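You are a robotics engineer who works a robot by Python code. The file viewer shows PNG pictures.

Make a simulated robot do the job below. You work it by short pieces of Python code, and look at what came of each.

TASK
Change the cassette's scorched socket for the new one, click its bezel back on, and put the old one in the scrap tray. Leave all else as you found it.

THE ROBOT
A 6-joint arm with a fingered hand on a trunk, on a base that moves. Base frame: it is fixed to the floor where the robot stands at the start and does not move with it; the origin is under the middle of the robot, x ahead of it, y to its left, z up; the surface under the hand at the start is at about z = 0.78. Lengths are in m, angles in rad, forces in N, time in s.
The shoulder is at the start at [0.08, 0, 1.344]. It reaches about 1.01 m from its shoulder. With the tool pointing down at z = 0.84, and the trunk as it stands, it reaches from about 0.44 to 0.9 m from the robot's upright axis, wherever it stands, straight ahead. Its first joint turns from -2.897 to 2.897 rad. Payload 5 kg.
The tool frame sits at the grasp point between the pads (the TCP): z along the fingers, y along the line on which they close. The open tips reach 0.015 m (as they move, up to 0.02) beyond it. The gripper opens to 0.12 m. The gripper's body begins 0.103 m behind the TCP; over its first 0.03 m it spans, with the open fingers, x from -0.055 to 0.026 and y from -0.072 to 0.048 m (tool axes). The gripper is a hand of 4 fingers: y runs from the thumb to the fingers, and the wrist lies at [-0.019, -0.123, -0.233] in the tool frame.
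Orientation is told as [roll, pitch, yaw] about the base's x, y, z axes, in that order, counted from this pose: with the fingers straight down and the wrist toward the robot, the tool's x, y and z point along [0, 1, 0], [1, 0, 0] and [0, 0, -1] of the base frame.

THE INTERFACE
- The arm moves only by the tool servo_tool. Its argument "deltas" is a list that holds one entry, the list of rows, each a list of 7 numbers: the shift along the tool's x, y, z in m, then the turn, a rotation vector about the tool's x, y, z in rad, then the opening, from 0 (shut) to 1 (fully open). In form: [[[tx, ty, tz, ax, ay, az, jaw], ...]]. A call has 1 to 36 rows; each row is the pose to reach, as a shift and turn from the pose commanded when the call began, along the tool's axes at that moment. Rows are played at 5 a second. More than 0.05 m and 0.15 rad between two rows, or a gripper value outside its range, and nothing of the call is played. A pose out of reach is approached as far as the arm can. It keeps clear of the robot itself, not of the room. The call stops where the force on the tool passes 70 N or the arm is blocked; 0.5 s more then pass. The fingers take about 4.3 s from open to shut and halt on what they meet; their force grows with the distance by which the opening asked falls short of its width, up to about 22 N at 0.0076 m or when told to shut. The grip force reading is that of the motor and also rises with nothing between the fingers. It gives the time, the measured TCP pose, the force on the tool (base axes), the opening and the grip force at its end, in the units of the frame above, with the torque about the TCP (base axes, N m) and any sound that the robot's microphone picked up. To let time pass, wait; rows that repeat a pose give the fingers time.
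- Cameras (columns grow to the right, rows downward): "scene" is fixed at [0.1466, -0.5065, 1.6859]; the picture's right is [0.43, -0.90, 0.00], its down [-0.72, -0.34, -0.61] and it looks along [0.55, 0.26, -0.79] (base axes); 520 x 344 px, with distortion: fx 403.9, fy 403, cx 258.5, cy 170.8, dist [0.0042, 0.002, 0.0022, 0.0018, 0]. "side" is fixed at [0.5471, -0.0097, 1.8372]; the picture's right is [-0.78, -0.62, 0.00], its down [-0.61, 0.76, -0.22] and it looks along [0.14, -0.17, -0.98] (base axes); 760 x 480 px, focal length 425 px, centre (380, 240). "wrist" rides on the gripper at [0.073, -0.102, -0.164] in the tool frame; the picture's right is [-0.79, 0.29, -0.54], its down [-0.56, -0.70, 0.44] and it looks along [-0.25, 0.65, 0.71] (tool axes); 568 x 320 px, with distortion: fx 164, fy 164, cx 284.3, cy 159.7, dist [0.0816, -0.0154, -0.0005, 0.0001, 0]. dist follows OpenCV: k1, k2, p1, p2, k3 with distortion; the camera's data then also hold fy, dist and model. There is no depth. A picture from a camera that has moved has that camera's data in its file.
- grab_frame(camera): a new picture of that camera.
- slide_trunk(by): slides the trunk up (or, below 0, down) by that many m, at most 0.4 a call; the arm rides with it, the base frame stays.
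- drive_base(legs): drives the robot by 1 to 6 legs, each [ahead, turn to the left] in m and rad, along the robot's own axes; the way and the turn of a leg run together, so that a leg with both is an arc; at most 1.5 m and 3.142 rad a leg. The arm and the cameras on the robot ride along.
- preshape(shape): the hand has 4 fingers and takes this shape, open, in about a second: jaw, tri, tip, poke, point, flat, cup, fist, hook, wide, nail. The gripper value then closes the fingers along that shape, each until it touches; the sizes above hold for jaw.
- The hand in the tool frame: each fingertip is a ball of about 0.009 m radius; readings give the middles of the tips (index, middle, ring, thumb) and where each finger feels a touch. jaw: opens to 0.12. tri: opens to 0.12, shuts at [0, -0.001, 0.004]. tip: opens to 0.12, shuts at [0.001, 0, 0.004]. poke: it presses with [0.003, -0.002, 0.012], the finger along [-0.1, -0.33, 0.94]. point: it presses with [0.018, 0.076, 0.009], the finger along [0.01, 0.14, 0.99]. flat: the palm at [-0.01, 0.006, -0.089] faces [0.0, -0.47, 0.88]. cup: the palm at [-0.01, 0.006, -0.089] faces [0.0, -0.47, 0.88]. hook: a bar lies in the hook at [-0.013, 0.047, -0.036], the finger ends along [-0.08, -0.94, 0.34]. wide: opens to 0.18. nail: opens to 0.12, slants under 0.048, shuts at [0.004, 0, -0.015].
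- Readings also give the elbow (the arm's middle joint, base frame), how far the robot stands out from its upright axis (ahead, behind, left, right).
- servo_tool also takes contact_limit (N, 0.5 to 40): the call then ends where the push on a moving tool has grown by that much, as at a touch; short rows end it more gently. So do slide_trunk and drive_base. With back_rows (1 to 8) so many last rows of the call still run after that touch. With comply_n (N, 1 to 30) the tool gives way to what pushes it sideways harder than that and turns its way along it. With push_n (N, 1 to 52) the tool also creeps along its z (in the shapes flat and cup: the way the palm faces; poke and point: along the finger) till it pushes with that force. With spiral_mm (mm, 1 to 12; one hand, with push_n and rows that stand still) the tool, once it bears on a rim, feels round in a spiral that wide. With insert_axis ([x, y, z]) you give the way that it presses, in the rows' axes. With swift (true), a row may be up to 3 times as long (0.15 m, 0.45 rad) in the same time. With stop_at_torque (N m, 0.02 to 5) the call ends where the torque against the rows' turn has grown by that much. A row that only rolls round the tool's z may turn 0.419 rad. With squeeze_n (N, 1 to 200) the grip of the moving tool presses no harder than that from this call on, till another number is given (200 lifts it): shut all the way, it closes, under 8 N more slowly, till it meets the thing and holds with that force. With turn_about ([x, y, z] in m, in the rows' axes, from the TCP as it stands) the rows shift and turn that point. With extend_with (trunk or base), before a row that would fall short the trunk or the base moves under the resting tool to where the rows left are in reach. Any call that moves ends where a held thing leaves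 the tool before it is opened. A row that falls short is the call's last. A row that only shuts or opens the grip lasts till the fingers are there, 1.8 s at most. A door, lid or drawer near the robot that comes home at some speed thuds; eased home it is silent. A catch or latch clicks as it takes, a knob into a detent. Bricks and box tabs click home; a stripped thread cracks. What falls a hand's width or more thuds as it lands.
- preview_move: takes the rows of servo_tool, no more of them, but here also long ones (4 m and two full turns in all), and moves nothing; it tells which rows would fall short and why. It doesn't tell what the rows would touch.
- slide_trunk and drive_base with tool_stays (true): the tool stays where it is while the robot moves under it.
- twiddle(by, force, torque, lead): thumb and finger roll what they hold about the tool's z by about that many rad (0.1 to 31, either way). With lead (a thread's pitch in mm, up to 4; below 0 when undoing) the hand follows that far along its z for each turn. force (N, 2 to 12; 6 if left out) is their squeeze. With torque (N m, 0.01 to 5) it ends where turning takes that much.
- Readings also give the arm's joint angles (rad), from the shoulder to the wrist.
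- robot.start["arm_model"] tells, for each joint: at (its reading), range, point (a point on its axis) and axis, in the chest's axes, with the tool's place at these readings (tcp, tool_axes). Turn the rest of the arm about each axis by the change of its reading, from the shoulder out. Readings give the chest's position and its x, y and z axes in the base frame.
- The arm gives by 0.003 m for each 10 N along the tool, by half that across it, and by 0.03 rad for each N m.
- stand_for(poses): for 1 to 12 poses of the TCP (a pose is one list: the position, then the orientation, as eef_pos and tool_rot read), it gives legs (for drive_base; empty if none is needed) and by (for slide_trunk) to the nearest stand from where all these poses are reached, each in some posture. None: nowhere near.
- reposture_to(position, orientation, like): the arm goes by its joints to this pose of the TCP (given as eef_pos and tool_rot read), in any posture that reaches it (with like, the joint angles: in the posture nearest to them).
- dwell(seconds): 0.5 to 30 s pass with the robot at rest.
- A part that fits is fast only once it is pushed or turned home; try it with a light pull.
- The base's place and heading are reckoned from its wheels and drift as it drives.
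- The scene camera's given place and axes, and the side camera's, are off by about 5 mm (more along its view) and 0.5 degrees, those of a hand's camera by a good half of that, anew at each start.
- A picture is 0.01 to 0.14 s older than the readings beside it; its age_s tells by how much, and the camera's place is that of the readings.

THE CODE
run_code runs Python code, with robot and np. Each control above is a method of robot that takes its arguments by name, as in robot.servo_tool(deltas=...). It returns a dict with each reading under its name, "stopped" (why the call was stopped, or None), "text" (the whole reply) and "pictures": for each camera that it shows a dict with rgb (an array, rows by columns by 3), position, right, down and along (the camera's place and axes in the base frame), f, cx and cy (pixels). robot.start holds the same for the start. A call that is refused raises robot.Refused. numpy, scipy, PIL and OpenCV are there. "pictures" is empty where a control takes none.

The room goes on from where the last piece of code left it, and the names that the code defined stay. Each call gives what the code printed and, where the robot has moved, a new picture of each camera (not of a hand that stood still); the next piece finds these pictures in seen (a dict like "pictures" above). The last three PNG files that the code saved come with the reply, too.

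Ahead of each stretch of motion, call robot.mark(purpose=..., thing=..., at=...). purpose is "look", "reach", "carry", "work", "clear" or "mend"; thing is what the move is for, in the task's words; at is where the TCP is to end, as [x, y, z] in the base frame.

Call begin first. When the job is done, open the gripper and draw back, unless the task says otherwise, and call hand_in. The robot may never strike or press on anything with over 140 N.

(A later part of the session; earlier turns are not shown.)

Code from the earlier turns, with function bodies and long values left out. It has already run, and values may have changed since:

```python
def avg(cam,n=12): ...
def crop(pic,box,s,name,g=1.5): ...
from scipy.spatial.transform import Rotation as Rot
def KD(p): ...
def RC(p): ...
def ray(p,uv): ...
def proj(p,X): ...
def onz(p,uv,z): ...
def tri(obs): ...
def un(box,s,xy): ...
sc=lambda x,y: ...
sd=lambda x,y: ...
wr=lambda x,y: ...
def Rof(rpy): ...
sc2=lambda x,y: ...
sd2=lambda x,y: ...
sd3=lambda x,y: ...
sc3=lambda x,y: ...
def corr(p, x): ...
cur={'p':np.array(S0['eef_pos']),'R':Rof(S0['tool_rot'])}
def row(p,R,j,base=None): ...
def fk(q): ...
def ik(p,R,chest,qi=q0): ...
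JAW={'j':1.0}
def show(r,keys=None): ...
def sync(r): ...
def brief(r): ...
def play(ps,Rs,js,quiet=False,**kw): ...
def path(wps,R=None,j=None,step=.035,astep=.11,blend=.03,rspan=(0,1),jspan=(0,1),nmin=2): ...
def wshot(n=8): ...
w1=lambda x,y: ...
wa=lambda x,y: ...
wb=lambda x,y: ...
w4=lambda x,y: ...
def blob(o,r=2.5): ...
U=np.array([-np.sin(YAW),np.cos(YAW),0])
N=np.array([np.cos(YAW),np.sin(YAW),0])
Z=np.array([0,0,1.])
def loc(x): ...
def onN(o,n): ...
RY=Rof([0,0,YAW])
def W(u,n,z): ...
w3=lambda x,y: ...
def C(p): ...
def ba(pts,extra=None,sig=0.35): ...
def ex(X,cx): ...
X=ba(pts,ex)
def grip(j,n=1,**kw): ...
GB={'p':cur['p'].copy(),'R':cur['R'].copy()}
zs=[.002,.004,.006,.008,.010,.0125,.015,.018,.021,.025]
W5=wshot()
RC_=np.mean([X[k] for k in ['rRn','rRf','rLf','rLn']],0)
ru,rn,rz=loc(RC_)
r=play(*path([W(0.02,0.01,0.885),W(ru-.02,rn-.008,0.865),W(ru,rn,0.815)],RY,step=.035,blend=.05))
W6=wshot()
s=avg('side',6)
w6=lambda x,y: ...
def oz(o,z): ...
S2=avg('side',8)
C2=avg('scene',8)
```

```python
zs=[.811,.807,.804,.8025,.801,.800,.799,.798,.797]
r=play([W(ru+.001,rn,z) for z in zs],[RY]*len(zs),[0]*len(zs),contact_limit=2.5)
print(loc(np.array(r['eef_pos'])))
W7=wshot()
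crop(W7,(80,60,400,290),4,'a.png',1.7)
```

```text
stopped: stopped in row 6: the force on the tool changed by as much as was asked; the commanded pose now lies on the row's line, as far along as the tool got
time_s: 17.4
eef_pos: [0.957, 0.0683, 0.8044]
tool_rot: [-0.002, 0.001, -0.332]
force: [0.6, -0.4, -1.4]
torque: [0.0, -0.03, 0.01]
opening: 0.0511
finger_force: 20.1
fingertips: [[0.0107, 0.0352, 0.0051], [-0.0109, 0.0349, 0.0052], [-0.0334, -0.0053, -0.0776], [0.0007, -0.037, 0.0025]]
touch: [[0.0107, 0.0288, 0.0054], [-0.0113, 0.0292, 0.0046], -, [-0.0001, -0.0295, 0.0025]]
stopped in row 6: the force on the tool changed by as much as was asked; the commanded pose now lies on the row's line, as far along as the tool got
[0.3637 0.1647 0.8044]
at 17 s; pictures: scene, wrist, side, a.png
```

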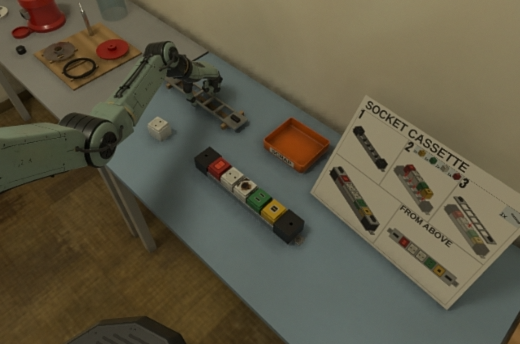

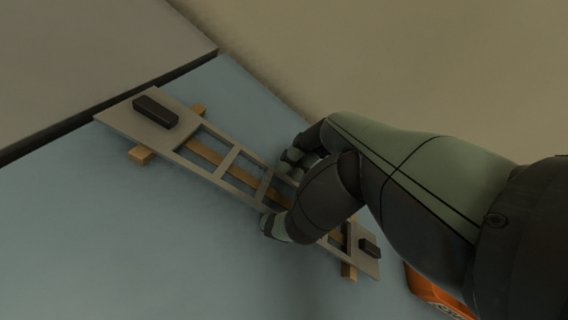

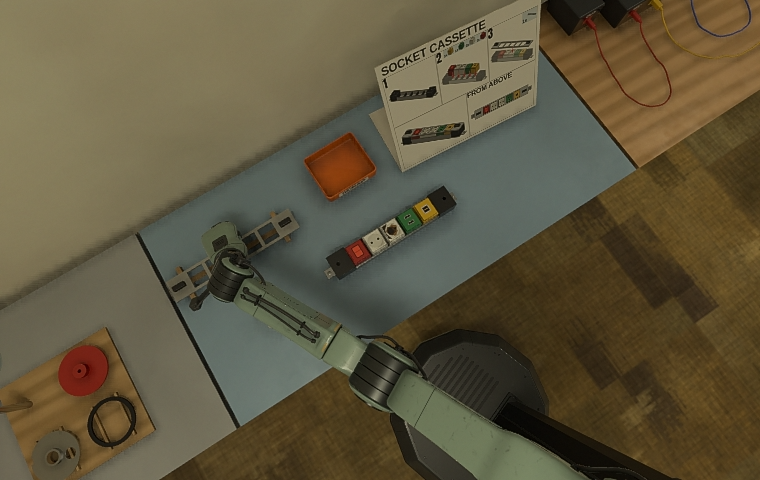

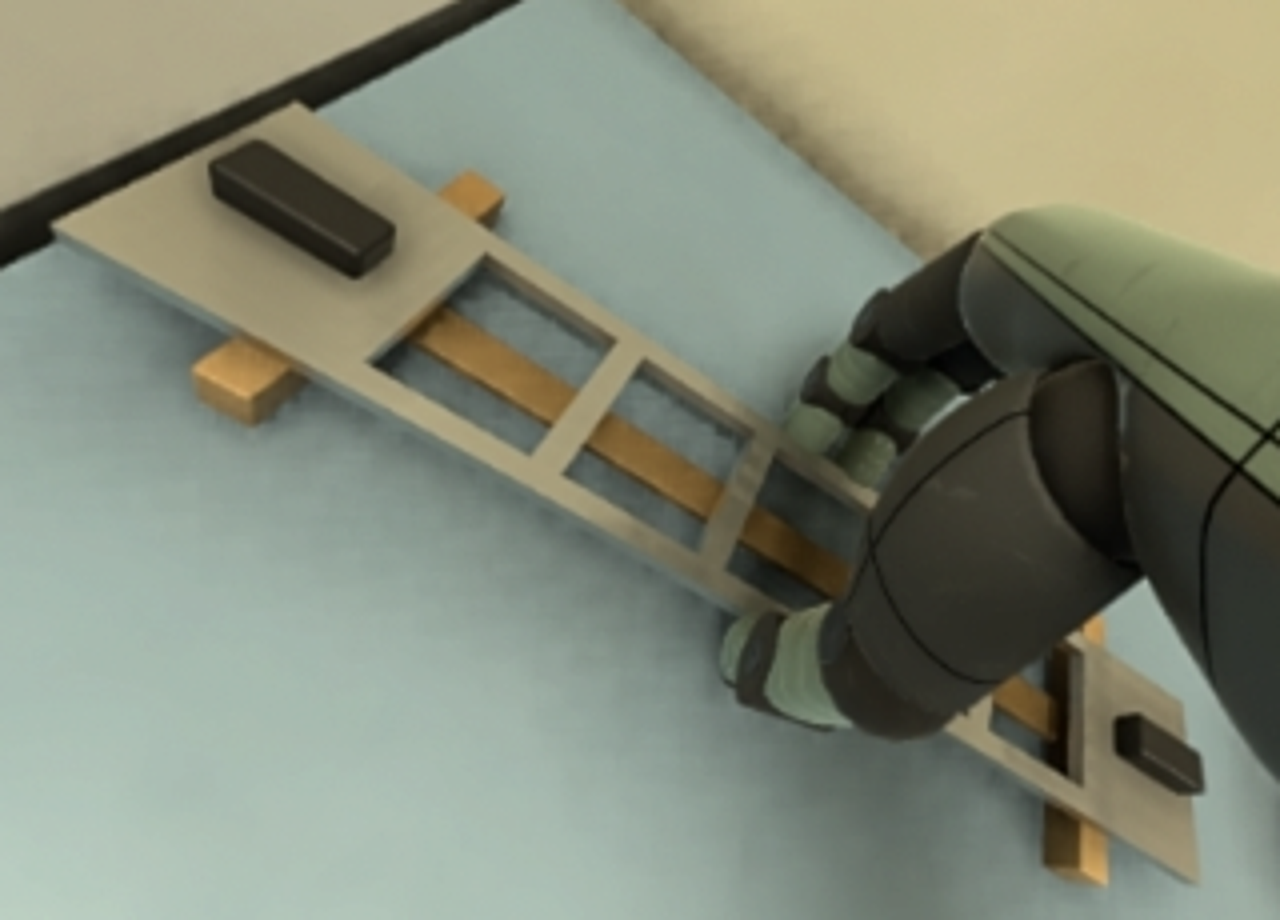

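```python
REST={'p':np.array(r['eef_pos']),'rot':r['tool_rot']}
cur['p']=W(ru+.001,rn,0.8048);cur['R']=RY
robot.mark(purpose='clear',thing='bezel',at=list(W(ru,rn,0.86)))
r=grip(0.60,1)
W8=wshot()
robot.mark(purpose='reach',thing='scorched socket',at=list(W(0,0,0.827)))
r=play(*path([W(ru,rn,0.875),W(0,-.0005,0.895),W(0,-.0005,0.85)],RY,j=0.58,step=.04,blend=.04))
print(loc(np.array(r['eef_pos'])))
W9=wshot()
crop(W8,(80,60,400,290),4,'a.png',1.7);crop(W9,(170,120,330,260),8,'b.png',1.5)
```

```text
stopped: None
time_s: 18.9
eef_pos: [0.957, 0.0683, 0.8042]
tool_rot: [-0.002, 0.001, -0.332]
force: [0.6, 0.4, 0.3]
mean force: [0.08, -0.14, -0.16]
torque: [-0.02, -0.02, 0.01]
opening: 0.0721
finger_force: 0.0
fingertips: [[0.0116, 0.0444, 0.005], [-0.0104, 0.0449, 0.005], [-0.033, -0.0078, -0.0658], [0.0004, -0.0472, 0.0026]]
stopped: None
time_s: 22.6
eef_pos: [0.6806, -0.2226, 0.8473]
tool_rot: [0.0, 0.003, -0.332]
force: [-0.6, -0.2, 0.0]
torque: [0.05, -0.03, 0.0]
opening: 0.0701
finger_force: 0.0
fingertips: [[0.0115, 0.0431, 0.0049], [-0.012, 0.044, 0.0047], [-0.0333, -0.0078, -0.0651], [0.0, -0.0454, 0.0028]]
[-0.0014 -0.0018  0.8473]
at 23 s; pictures: scene, wrist, side, a.png, b.png
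```

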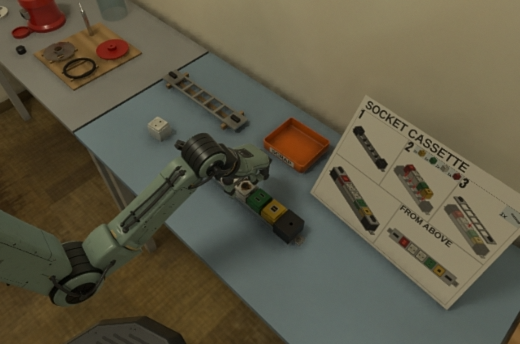

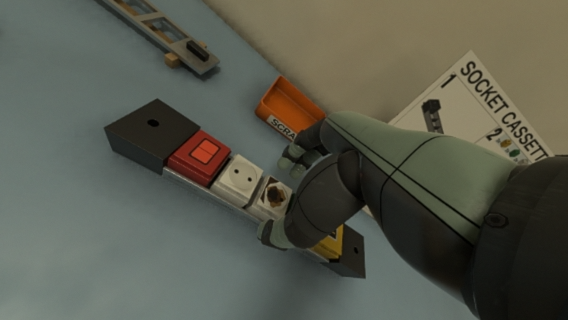

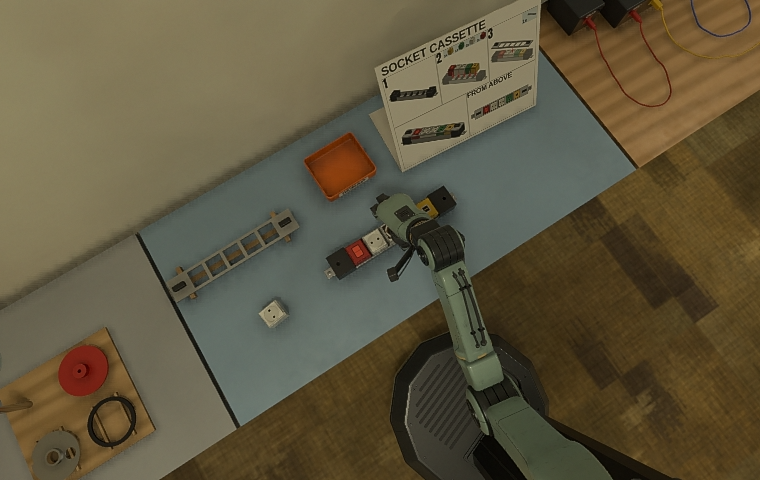

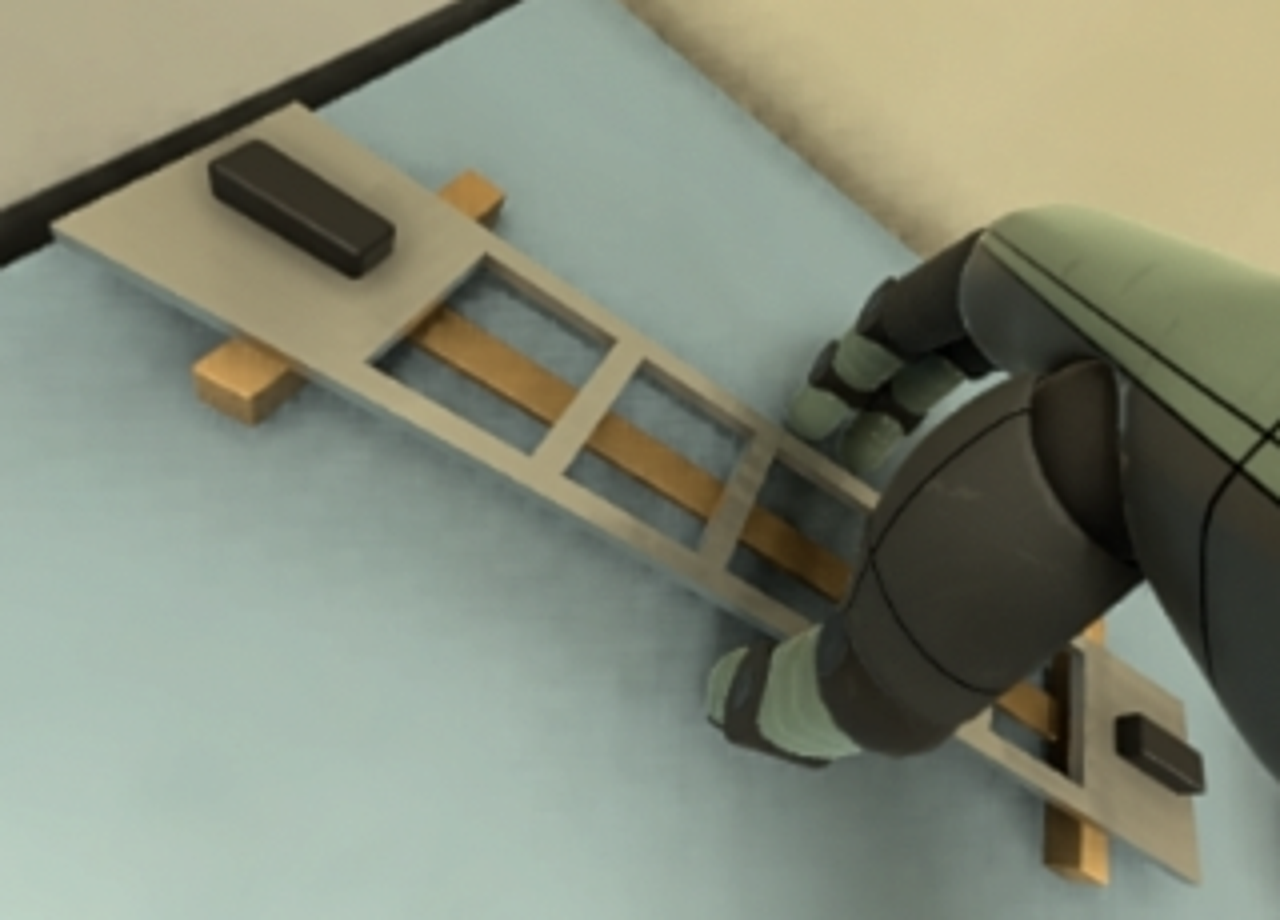

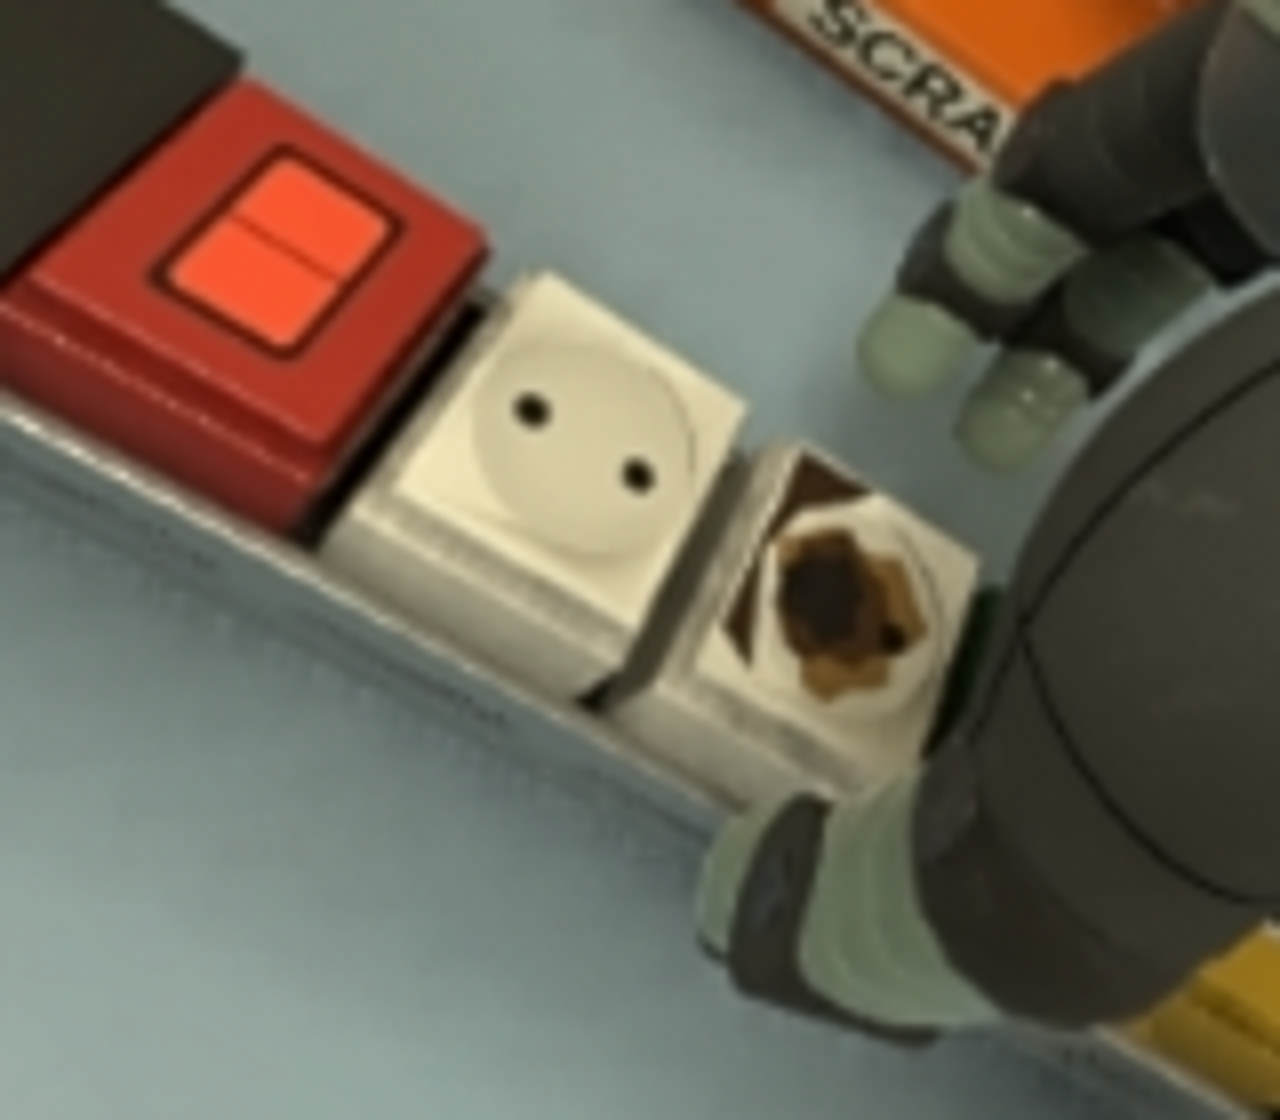

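```python
cur['p']=np.array(r['eef_pos'])+.0005*U+.0006*N+.0002*Z
r=play(*path([W(0,-.0003,0.827)],RY,j=0.55,step=.012),quiet=True)
print(r['stopped'],r['force'],loc(np.array(r['eef_pos'])))
W10=wshot()
r=grip(0.0,1)
print(loc(np.array(r['eef_pos'])))
W11=wshot();GS={'p':cur['p'].copy(),'r':r}
crop(W11,(170,120,330,260),8,'b.png',1.5)
```

```text
None [0.6, -0.2, -0.6] [-0.0005 -0.0004  0.8273]
stopped: None
time_s: 25.2
eef_pos: [0.6825, -0.2223, 0.8275]
tool_rot: [-0.002, 0.001, -0.332]
force: [0.8, 0.4, 0.2]
mean force: [0.32, 0.0, 0.04]
torque: [0.01, 0.01, -0.04]
opening: 0.0431
finger_force: 20.2
fingertips: [[0.0122, 0.0298, 0.0052], [-0.0109, 0.0299, 0.0051], [-0.0327, -0.0073, -0.0723], [0.0003, -0.0326, 0.0027]]
touch: [[0.0122, 0.0243, 0.0049], [-0.0109, 0.0237, 0.0053], -, [-0.0002, -0.0265, 0.0026]]
[-0.0005 -0.0001  0.8275]
at 25 s; pictures: scene, wrist, side, b.png
```

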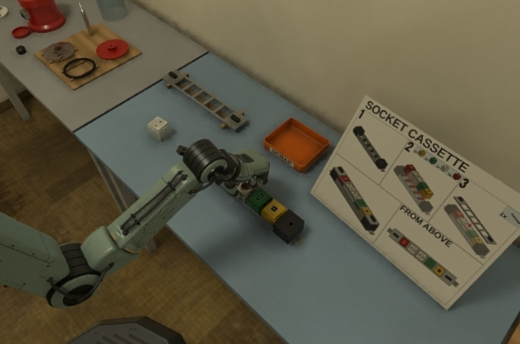

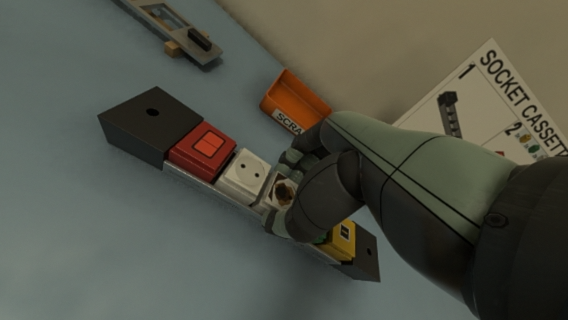

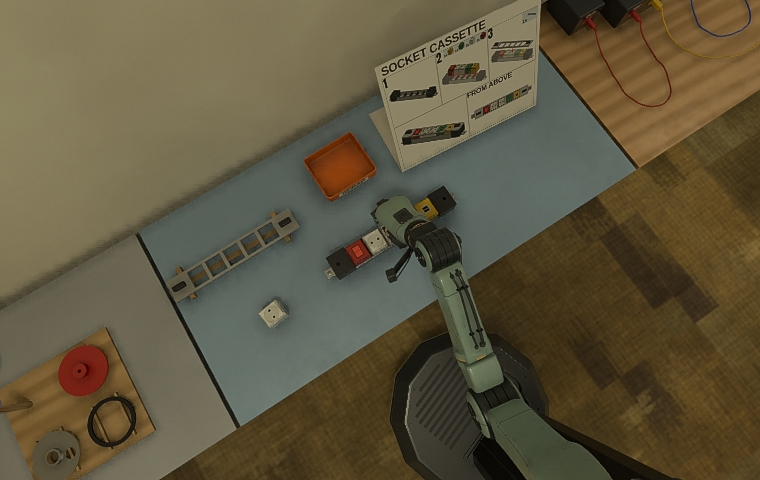

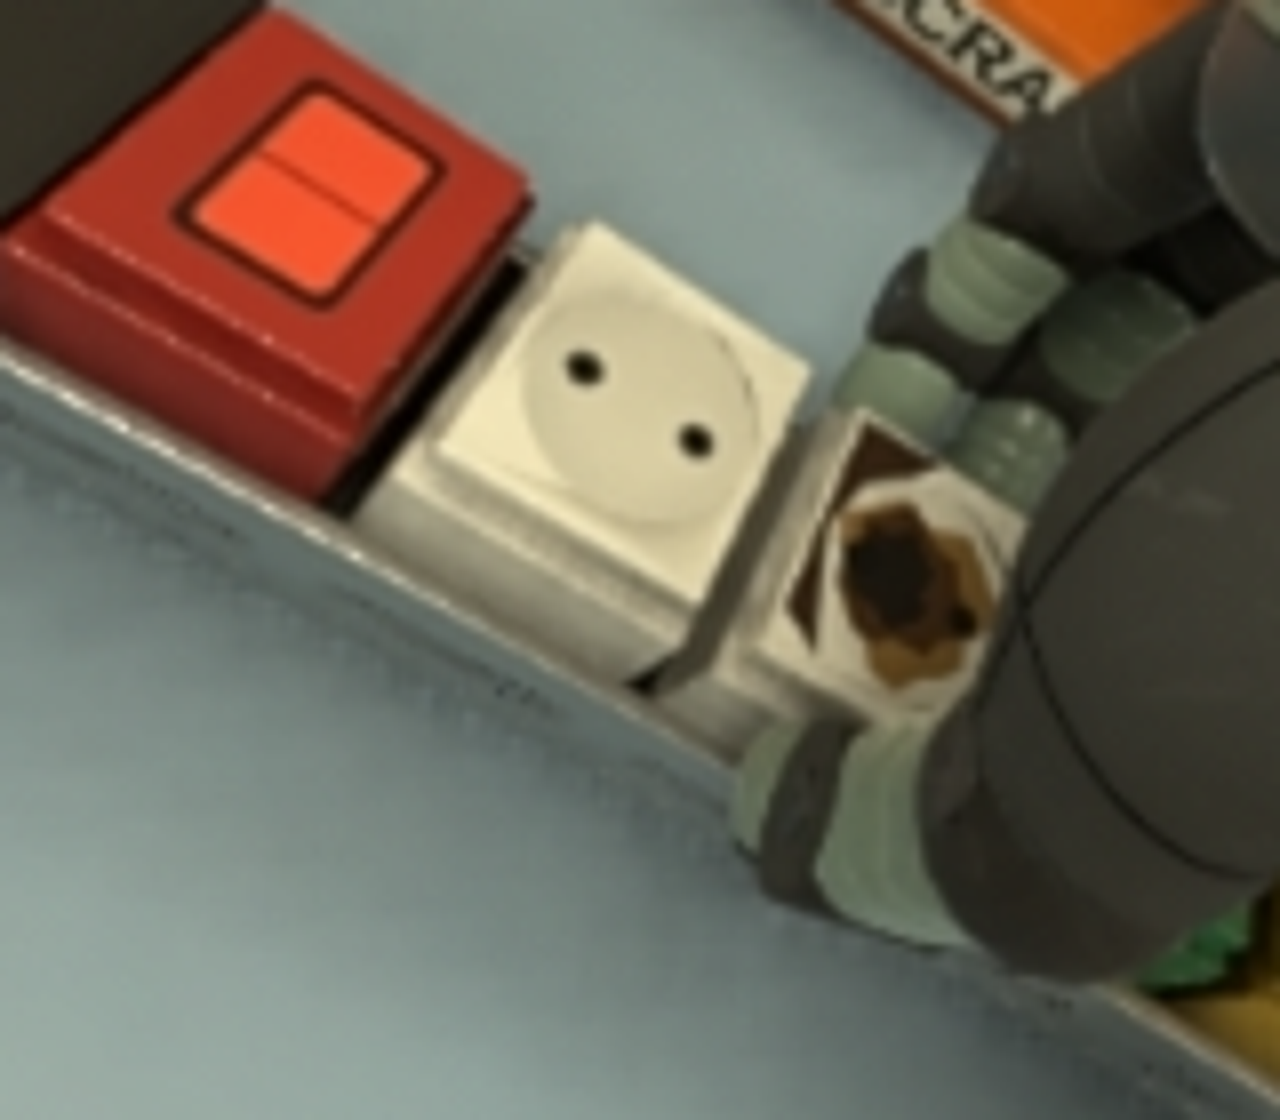

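```python
robot.mark(purpose='work',thing='scorched socket',at=list(GS['p']+Z*.055))
zs=[.002,.004,.006,.008,.010,.013,.017,.021,.026,.031,.036,.041,.046,.051,.055]
r=play([GS['p']+Z*z for z in zs],[RY]*len(zs),[0]*len(zs),contact_limit=30)
print(loc(np.array(r['eef_pos'])))
W12=wshot()
crop(W12,(170,120,330,260),8,'b.png',1.5)
```

```text
stopped: stopped in row 10: the held thing left the tool; the commanded pose is now the measured one
time_s: 27.4
eef_pos: [0.6834, -0.2221, 0.8549]
tool_rot: [0.0, 0.001, -0.329]
force: [0.3, -0.4, 0.2]
torque: [0.0, -0.02, 0.02]
opening: 0.0199
finger_force: 0.2
fingertips: [[0.0105, 0.0194, 0.0043], [-0.011, 0.0175, 0.0036], [-0.0322, -0.0083, -0.0683], [0.0007, -0.0165, 0.0027]]
stopped in row 10: the held thing left the tool; the commanded pose is now the measured one
[-0.      0.0007  0.8549]
at 28 s; pictures: scene, wrist, side, b.png
```

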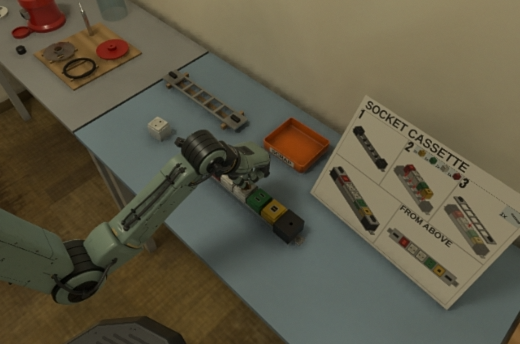

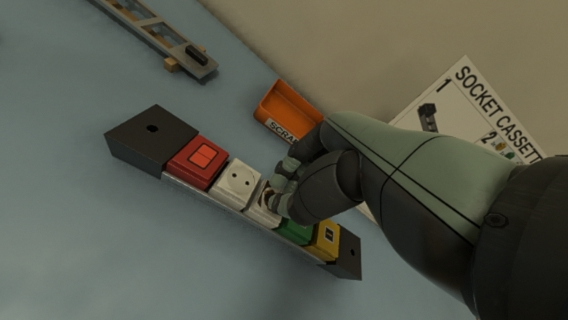

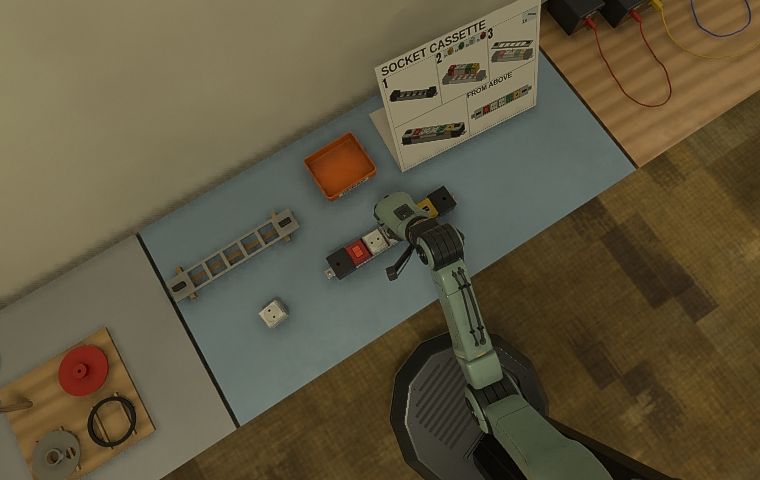

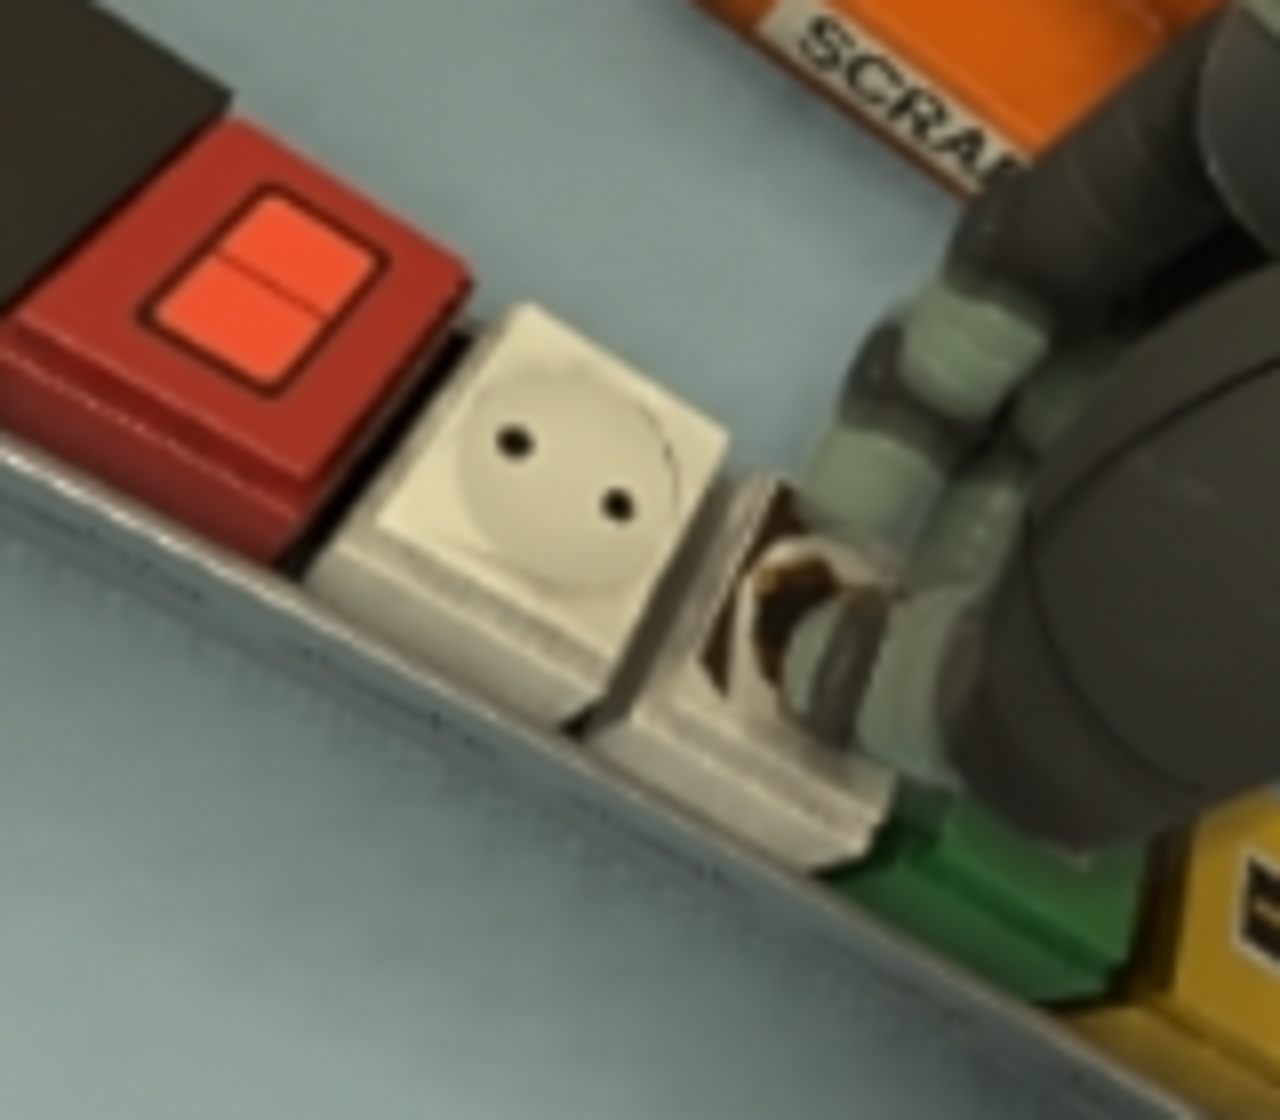

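```python
w11=lambda x,y:(W11,un((170,120),8,(x,y)))
for k,o in {'h1':blob(w11(585,368),4),'h2':blob(w11(695,441),4),'red':w11(313,191)}.items(): print(k,oz(o,X[k][2]),loc(X[k]))
for n in [-.028,-.030]:
    print('wall',onN(w11(170,458),n),onN(w11(500,632),n),onN(w3(1027,812),n))
print('shoulder',onN(w11(395,470),-.0262),onN(w11(678,648),-.0262),onN(w11(348,449),-.0262))
print('face',oz(w11(438,443),.8345),oz(w11(699,603),.8345),oz(w11(812,370),.8345),oz(w11(597,221),.8345))
crop(W11,(290,200,390,290),12,'a.png',2.2)
crop(W12,(215,150,315,240),12,'b.png',1.8)
```

```text
h1 [ 0.0586 -0.0018  0.8336] [ 0.0588 -0.0015  0.8336]
h2 [ 0.0401 -0.0021  0.8338] [ 0.0402 -0.0014  0.8338]
red [ 0.0989 -0.0021  0.8347] [ 0.0997 -0.0013  0.8347]
wall [ 0.0944 -0.028   0.8032] [ 0.0464 -0.028   0.8063] [-0.1251 -0.028   0.8071]
wall [ 0.0939 -0.03    0.8082] [ 0.0471 -0.03    0.8113] [-0.1199 -0.03    0.8122]
shoulder [ 0.0709 -0.0262  0.8293] [ 0.0277 -0.0262  0.8268] [ 0.0769 -0.0262  0.8278]
face [ 0.0687 -0.0228  0.8345] [ 0.0298 -0.023   0.8345] [0.0296 0.0196 0.8345] [0.0684 0.0198 0.8345]
at 28 s; pictures: a.png, b.png
```

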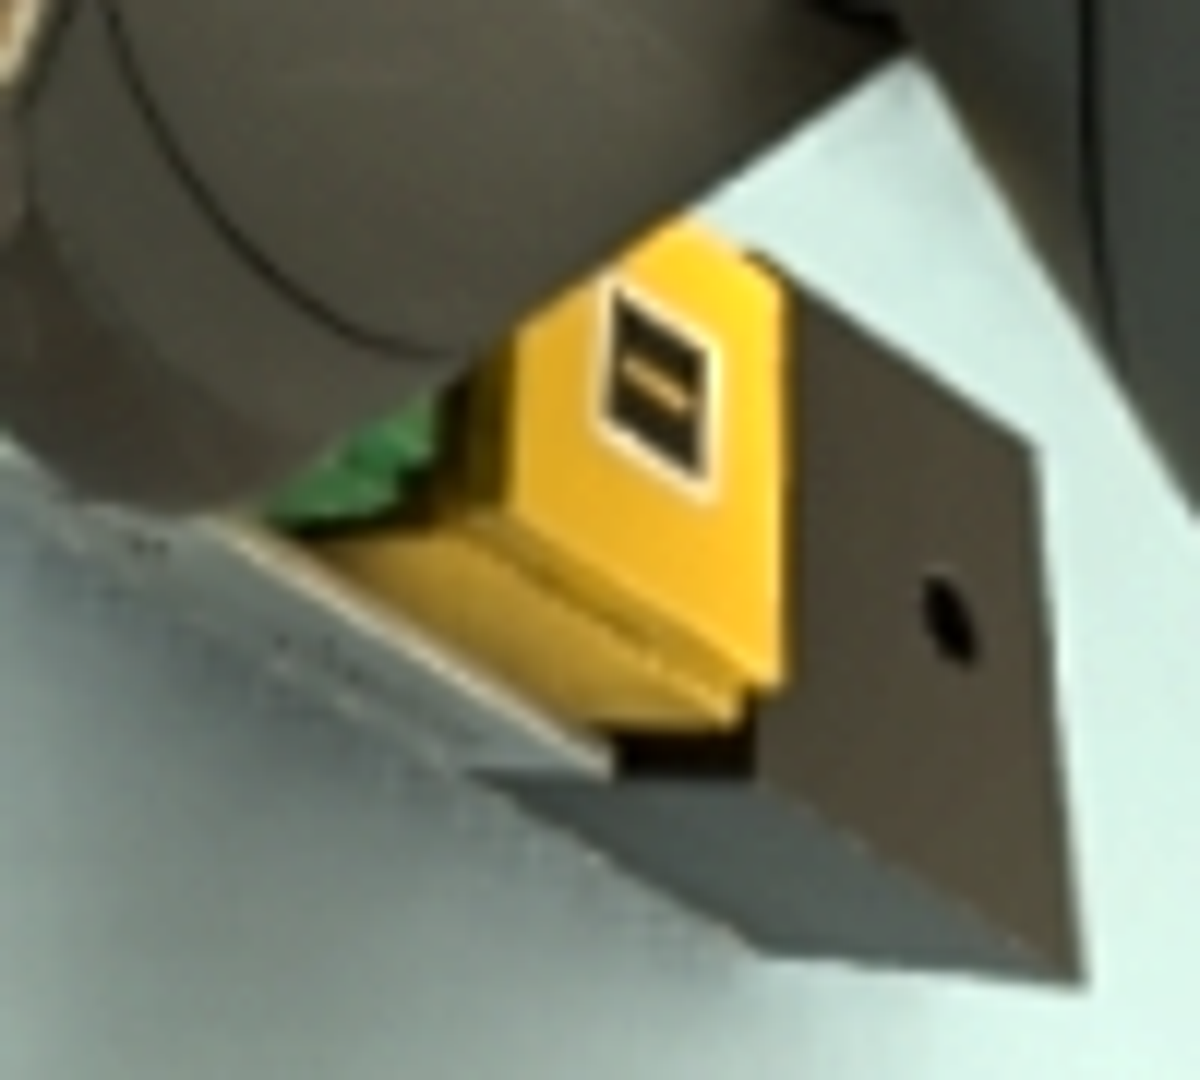

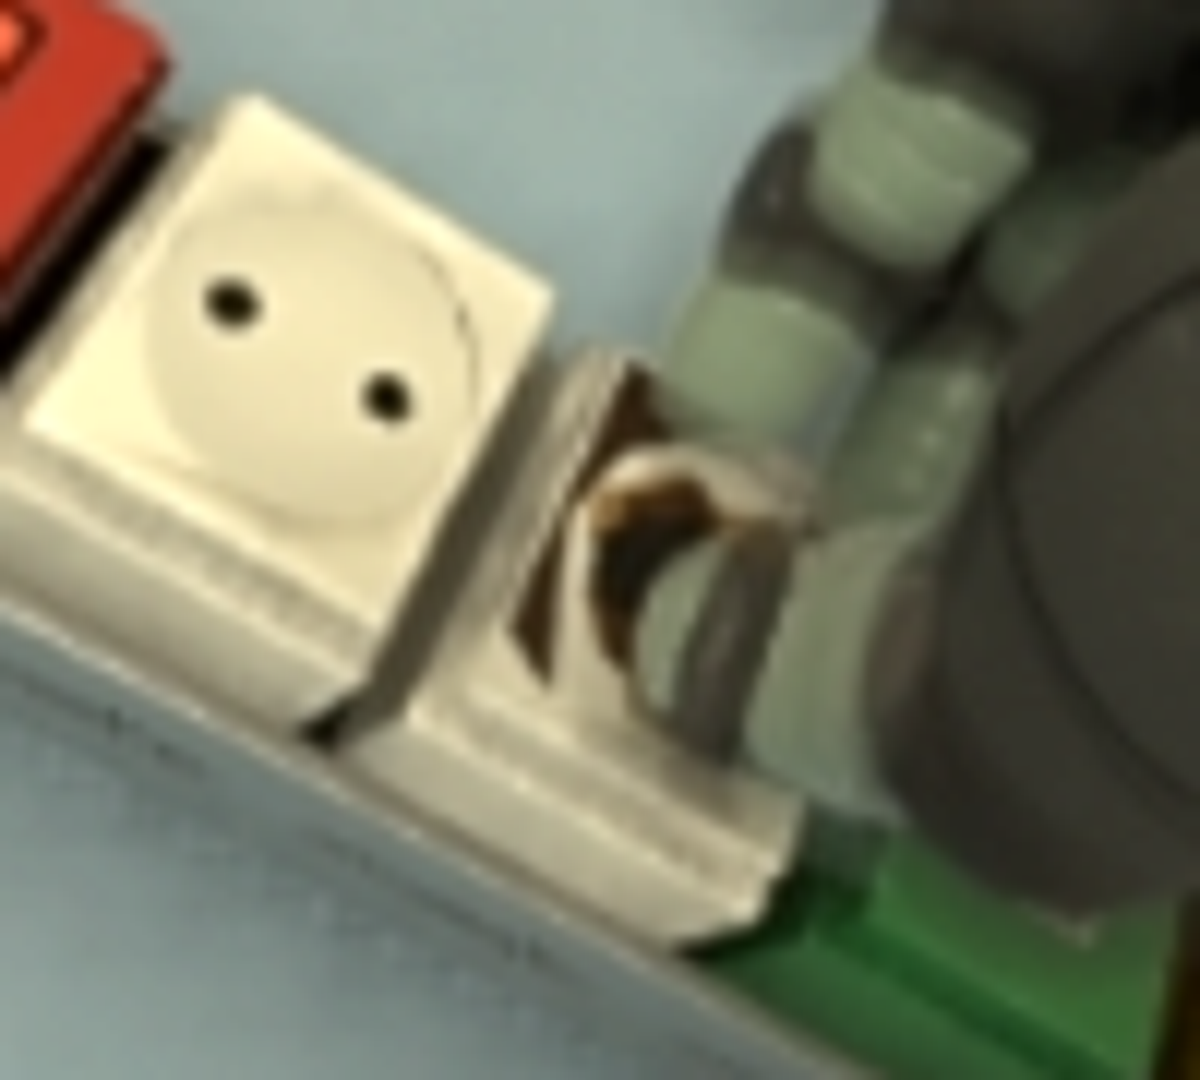

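```python
RP=RY@Rot.from_rotvec([-0.04,0,0]).as_matrix()
robot.mark(purpose='mend',thing='scorched socket',at=list(W(0,0,0.823)))
JAW['j']=0.17
r=grip(0.54,1,quiet=True);print(r['opening'],r['stopped'])
r=play(*path([W(0,-.0003,0.823)],RP,j=0.54,step=.012),quiet=True)
print(r['stopped'],r['force'],loc(np.array(r['eef_pos'])))
r=grip(0.0,1,squeeze_n=200)
print(loc(np.array(r['eef_pos'])))
W13=wshot();GS2={'p':cur['p'].copy(),'r':r}
crop(W13,(170,120,330,260),8,'b.png',1.5)
```

```text
0.0628 None
None [-0.2, 1.0, -0.2] [0.0002 0.0001 0.8231]
stopped: None
time_s: 32.4
eef_pos: [0.6829, -0.2219, 0.8231]
tool_rot: [0.0, -0.034, -0.338]
force: [0.0, -0.1, -0.5]
mean force: [0.22, 0.03, -0.25]
torque: [-0.02, -0.01, 0.02]
opening: 0.0437
finger_force: 21.5
fingertips: [[0.0115, 0.0294, 0.0045], [-0.0107, 0.0312, 0.0035], [-0.0326, -0.0081, -0.0731], [-0.0001, -0.0314, 0.0034]]
touch: [[0.0112, 0.0239, 0.0039], [-0.0106, 0.0255, 0.0041], -, [-0.0004, -0.0257, 0.0046]]
[-0.      0.0001  0.8231]
at 32 s; pictures: scene, wrist, side, b.png
```

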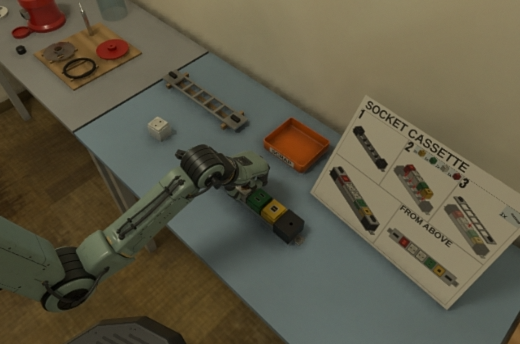

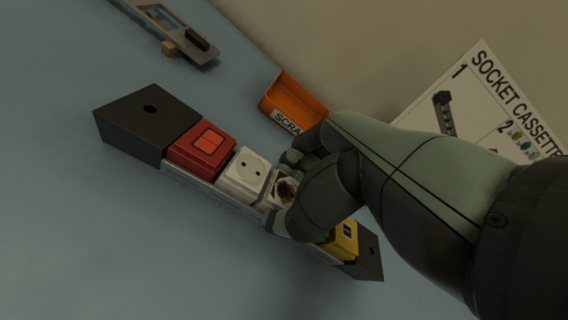

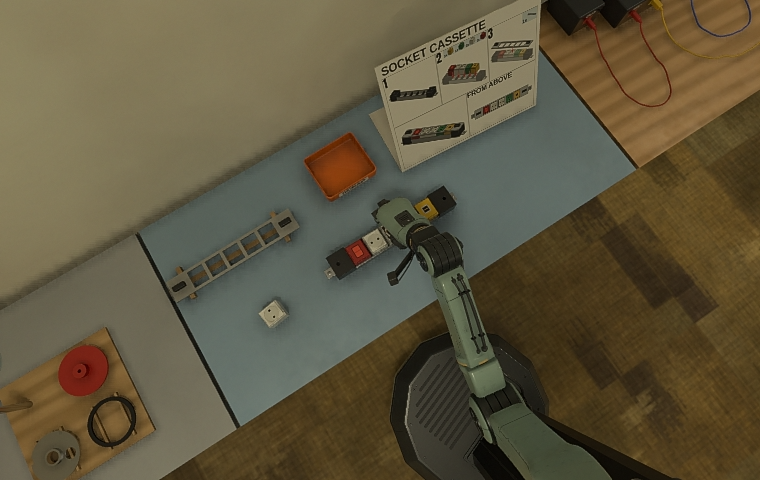

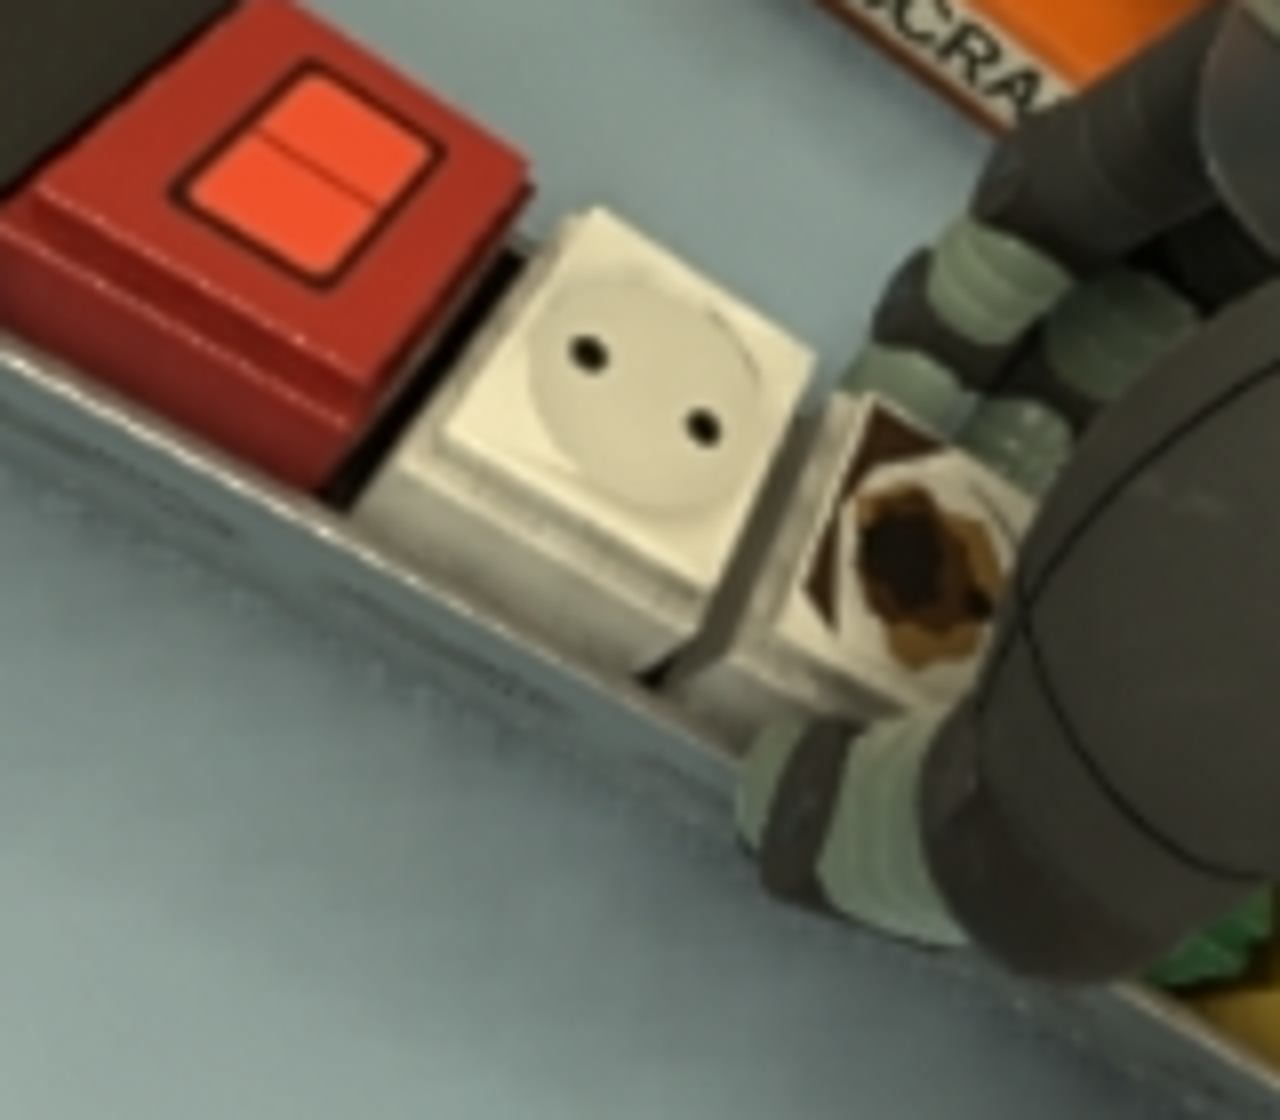

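```python
robot.mark(purpose='work',thing='scorched socket',at=list(GS2['p']+Z*.058))
prev=0
for zs in [[.0015,.003,.004],[.0055,.007],[.0085,.010]]:
    r=play([GS2['p']+Z*z for z in zs],[RP]*len(zs),[0]*len(zs))
    f=-r['force'][2]
    if 'heard' in r['text'] or f<prev+2 or r['stopped']: break
    prev=f
W14=wshot()
crop(W14,(170,120,330,260),8,'b.png',1.5)
```

```text
stopped: None
time_s: 33.3
eef_pos: [0.6822, -0.2237, 0.8266]
tool_rot: [-0.001, -0.037, -0.338]
force: [0.2, 0.1, -1.1]
torque: [0.0, 0.01, 0.0]
opening: 0.0436
finger_force: 21.7
fingertips: [[0.0115, 0.0294, 0.0045], [-0.0107, 0.0312, 0.0035], [-0.0327, -0.005, -0.0776], [0.0005, -0.0331, 0.0031]]
touch: [[0.0111, 0.0242, 0.0043], [-0.0112, 0.0249, 0.0042], -, [0.0002, -0.026, 0.0045]]
at 33 s; pictures: scene, wrist, side, b.png
```

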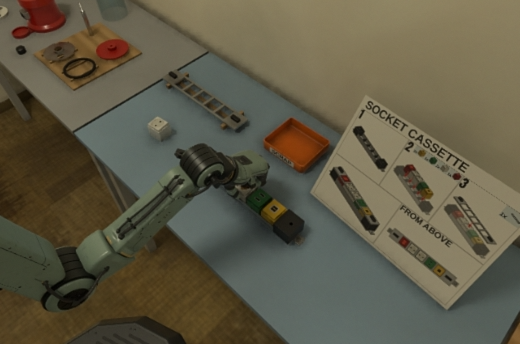

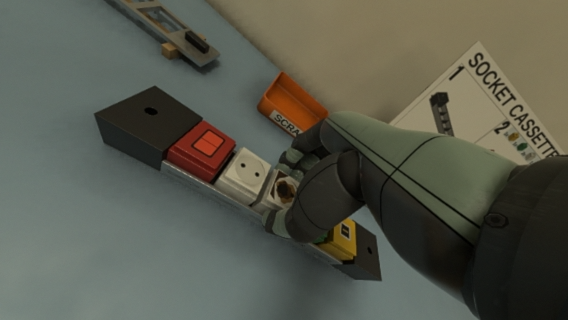

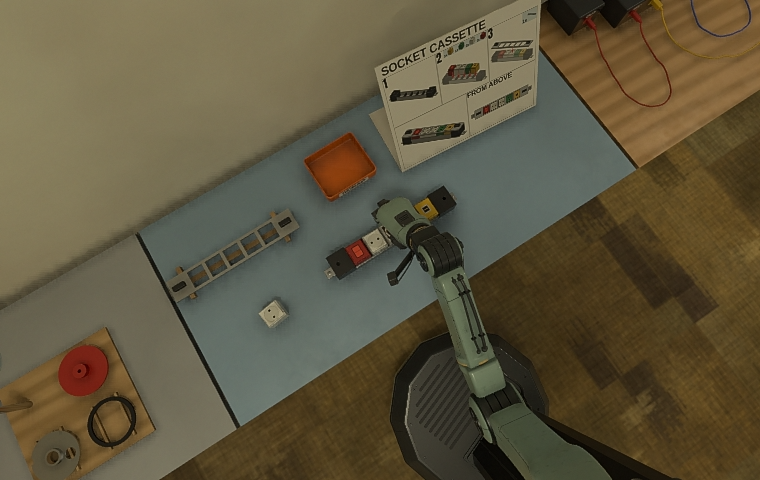

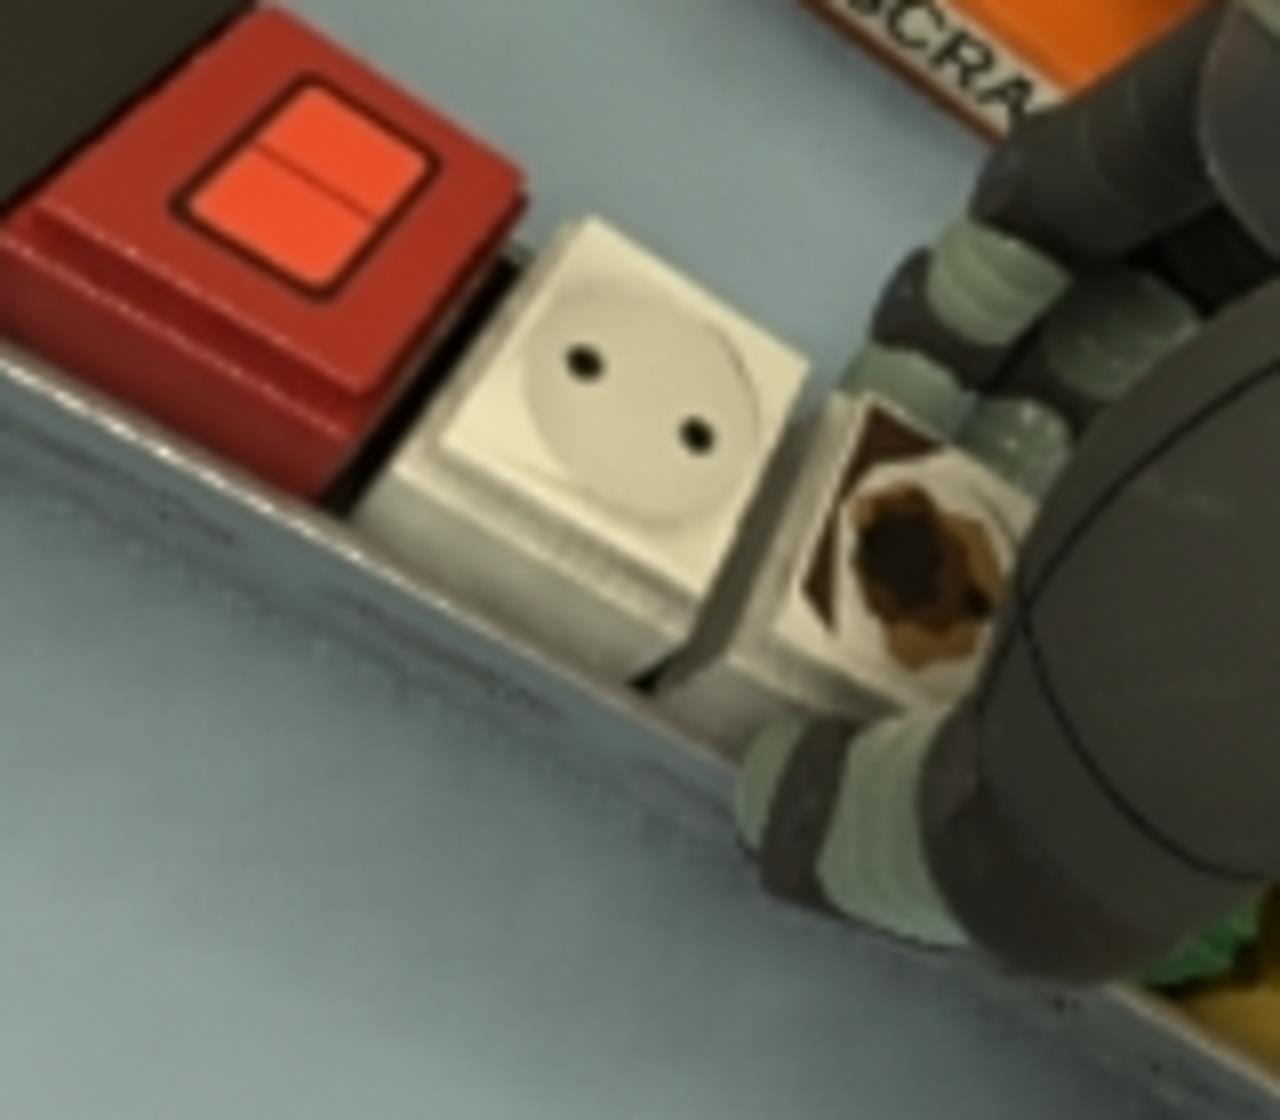

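```python
zs=[.007,.010,.014,.018,.022,.026,.031,.036,.041,.046,.051,.056,.060]
r=play([GS2['p']+Z*z for z in zs],[RP]*len(zs),[0]*len(zs),contact_limit=8)
print(loc(np.array(r['eef_pos'])))
W15=wshot()
crop(W15,(170,120,330,260),8,'b.png',1.5)
```

```text
stopped: None
time_s: 36.2
eef_pos: [0.6814, -0.2226, 0.8826]
tool_rot: [-0.001, -0.037, -0.336]
force: [-0.8, 0.0, -1.1]
torque: [0.01, -0.01, -0.01]
opening: 0.0436
finger_force: 21.9
fingertips: [[0.0115, 0.0294, 0.0045], [-0.0107, 0.0312, 0.0035], [-0.0327, -0.005, -0.0776], [0.0005, -0.0331, 0.0031]]
touch: [[0.0114, 0.024, 0.0044], [-0.0101, 0.0241, 0.0038], -, [-0.0002, -0.0261, 0.004]]
[-0.0012 -0.0011  0.8826]
at 36 s; pictures: scene, wrist, side, b.png
```

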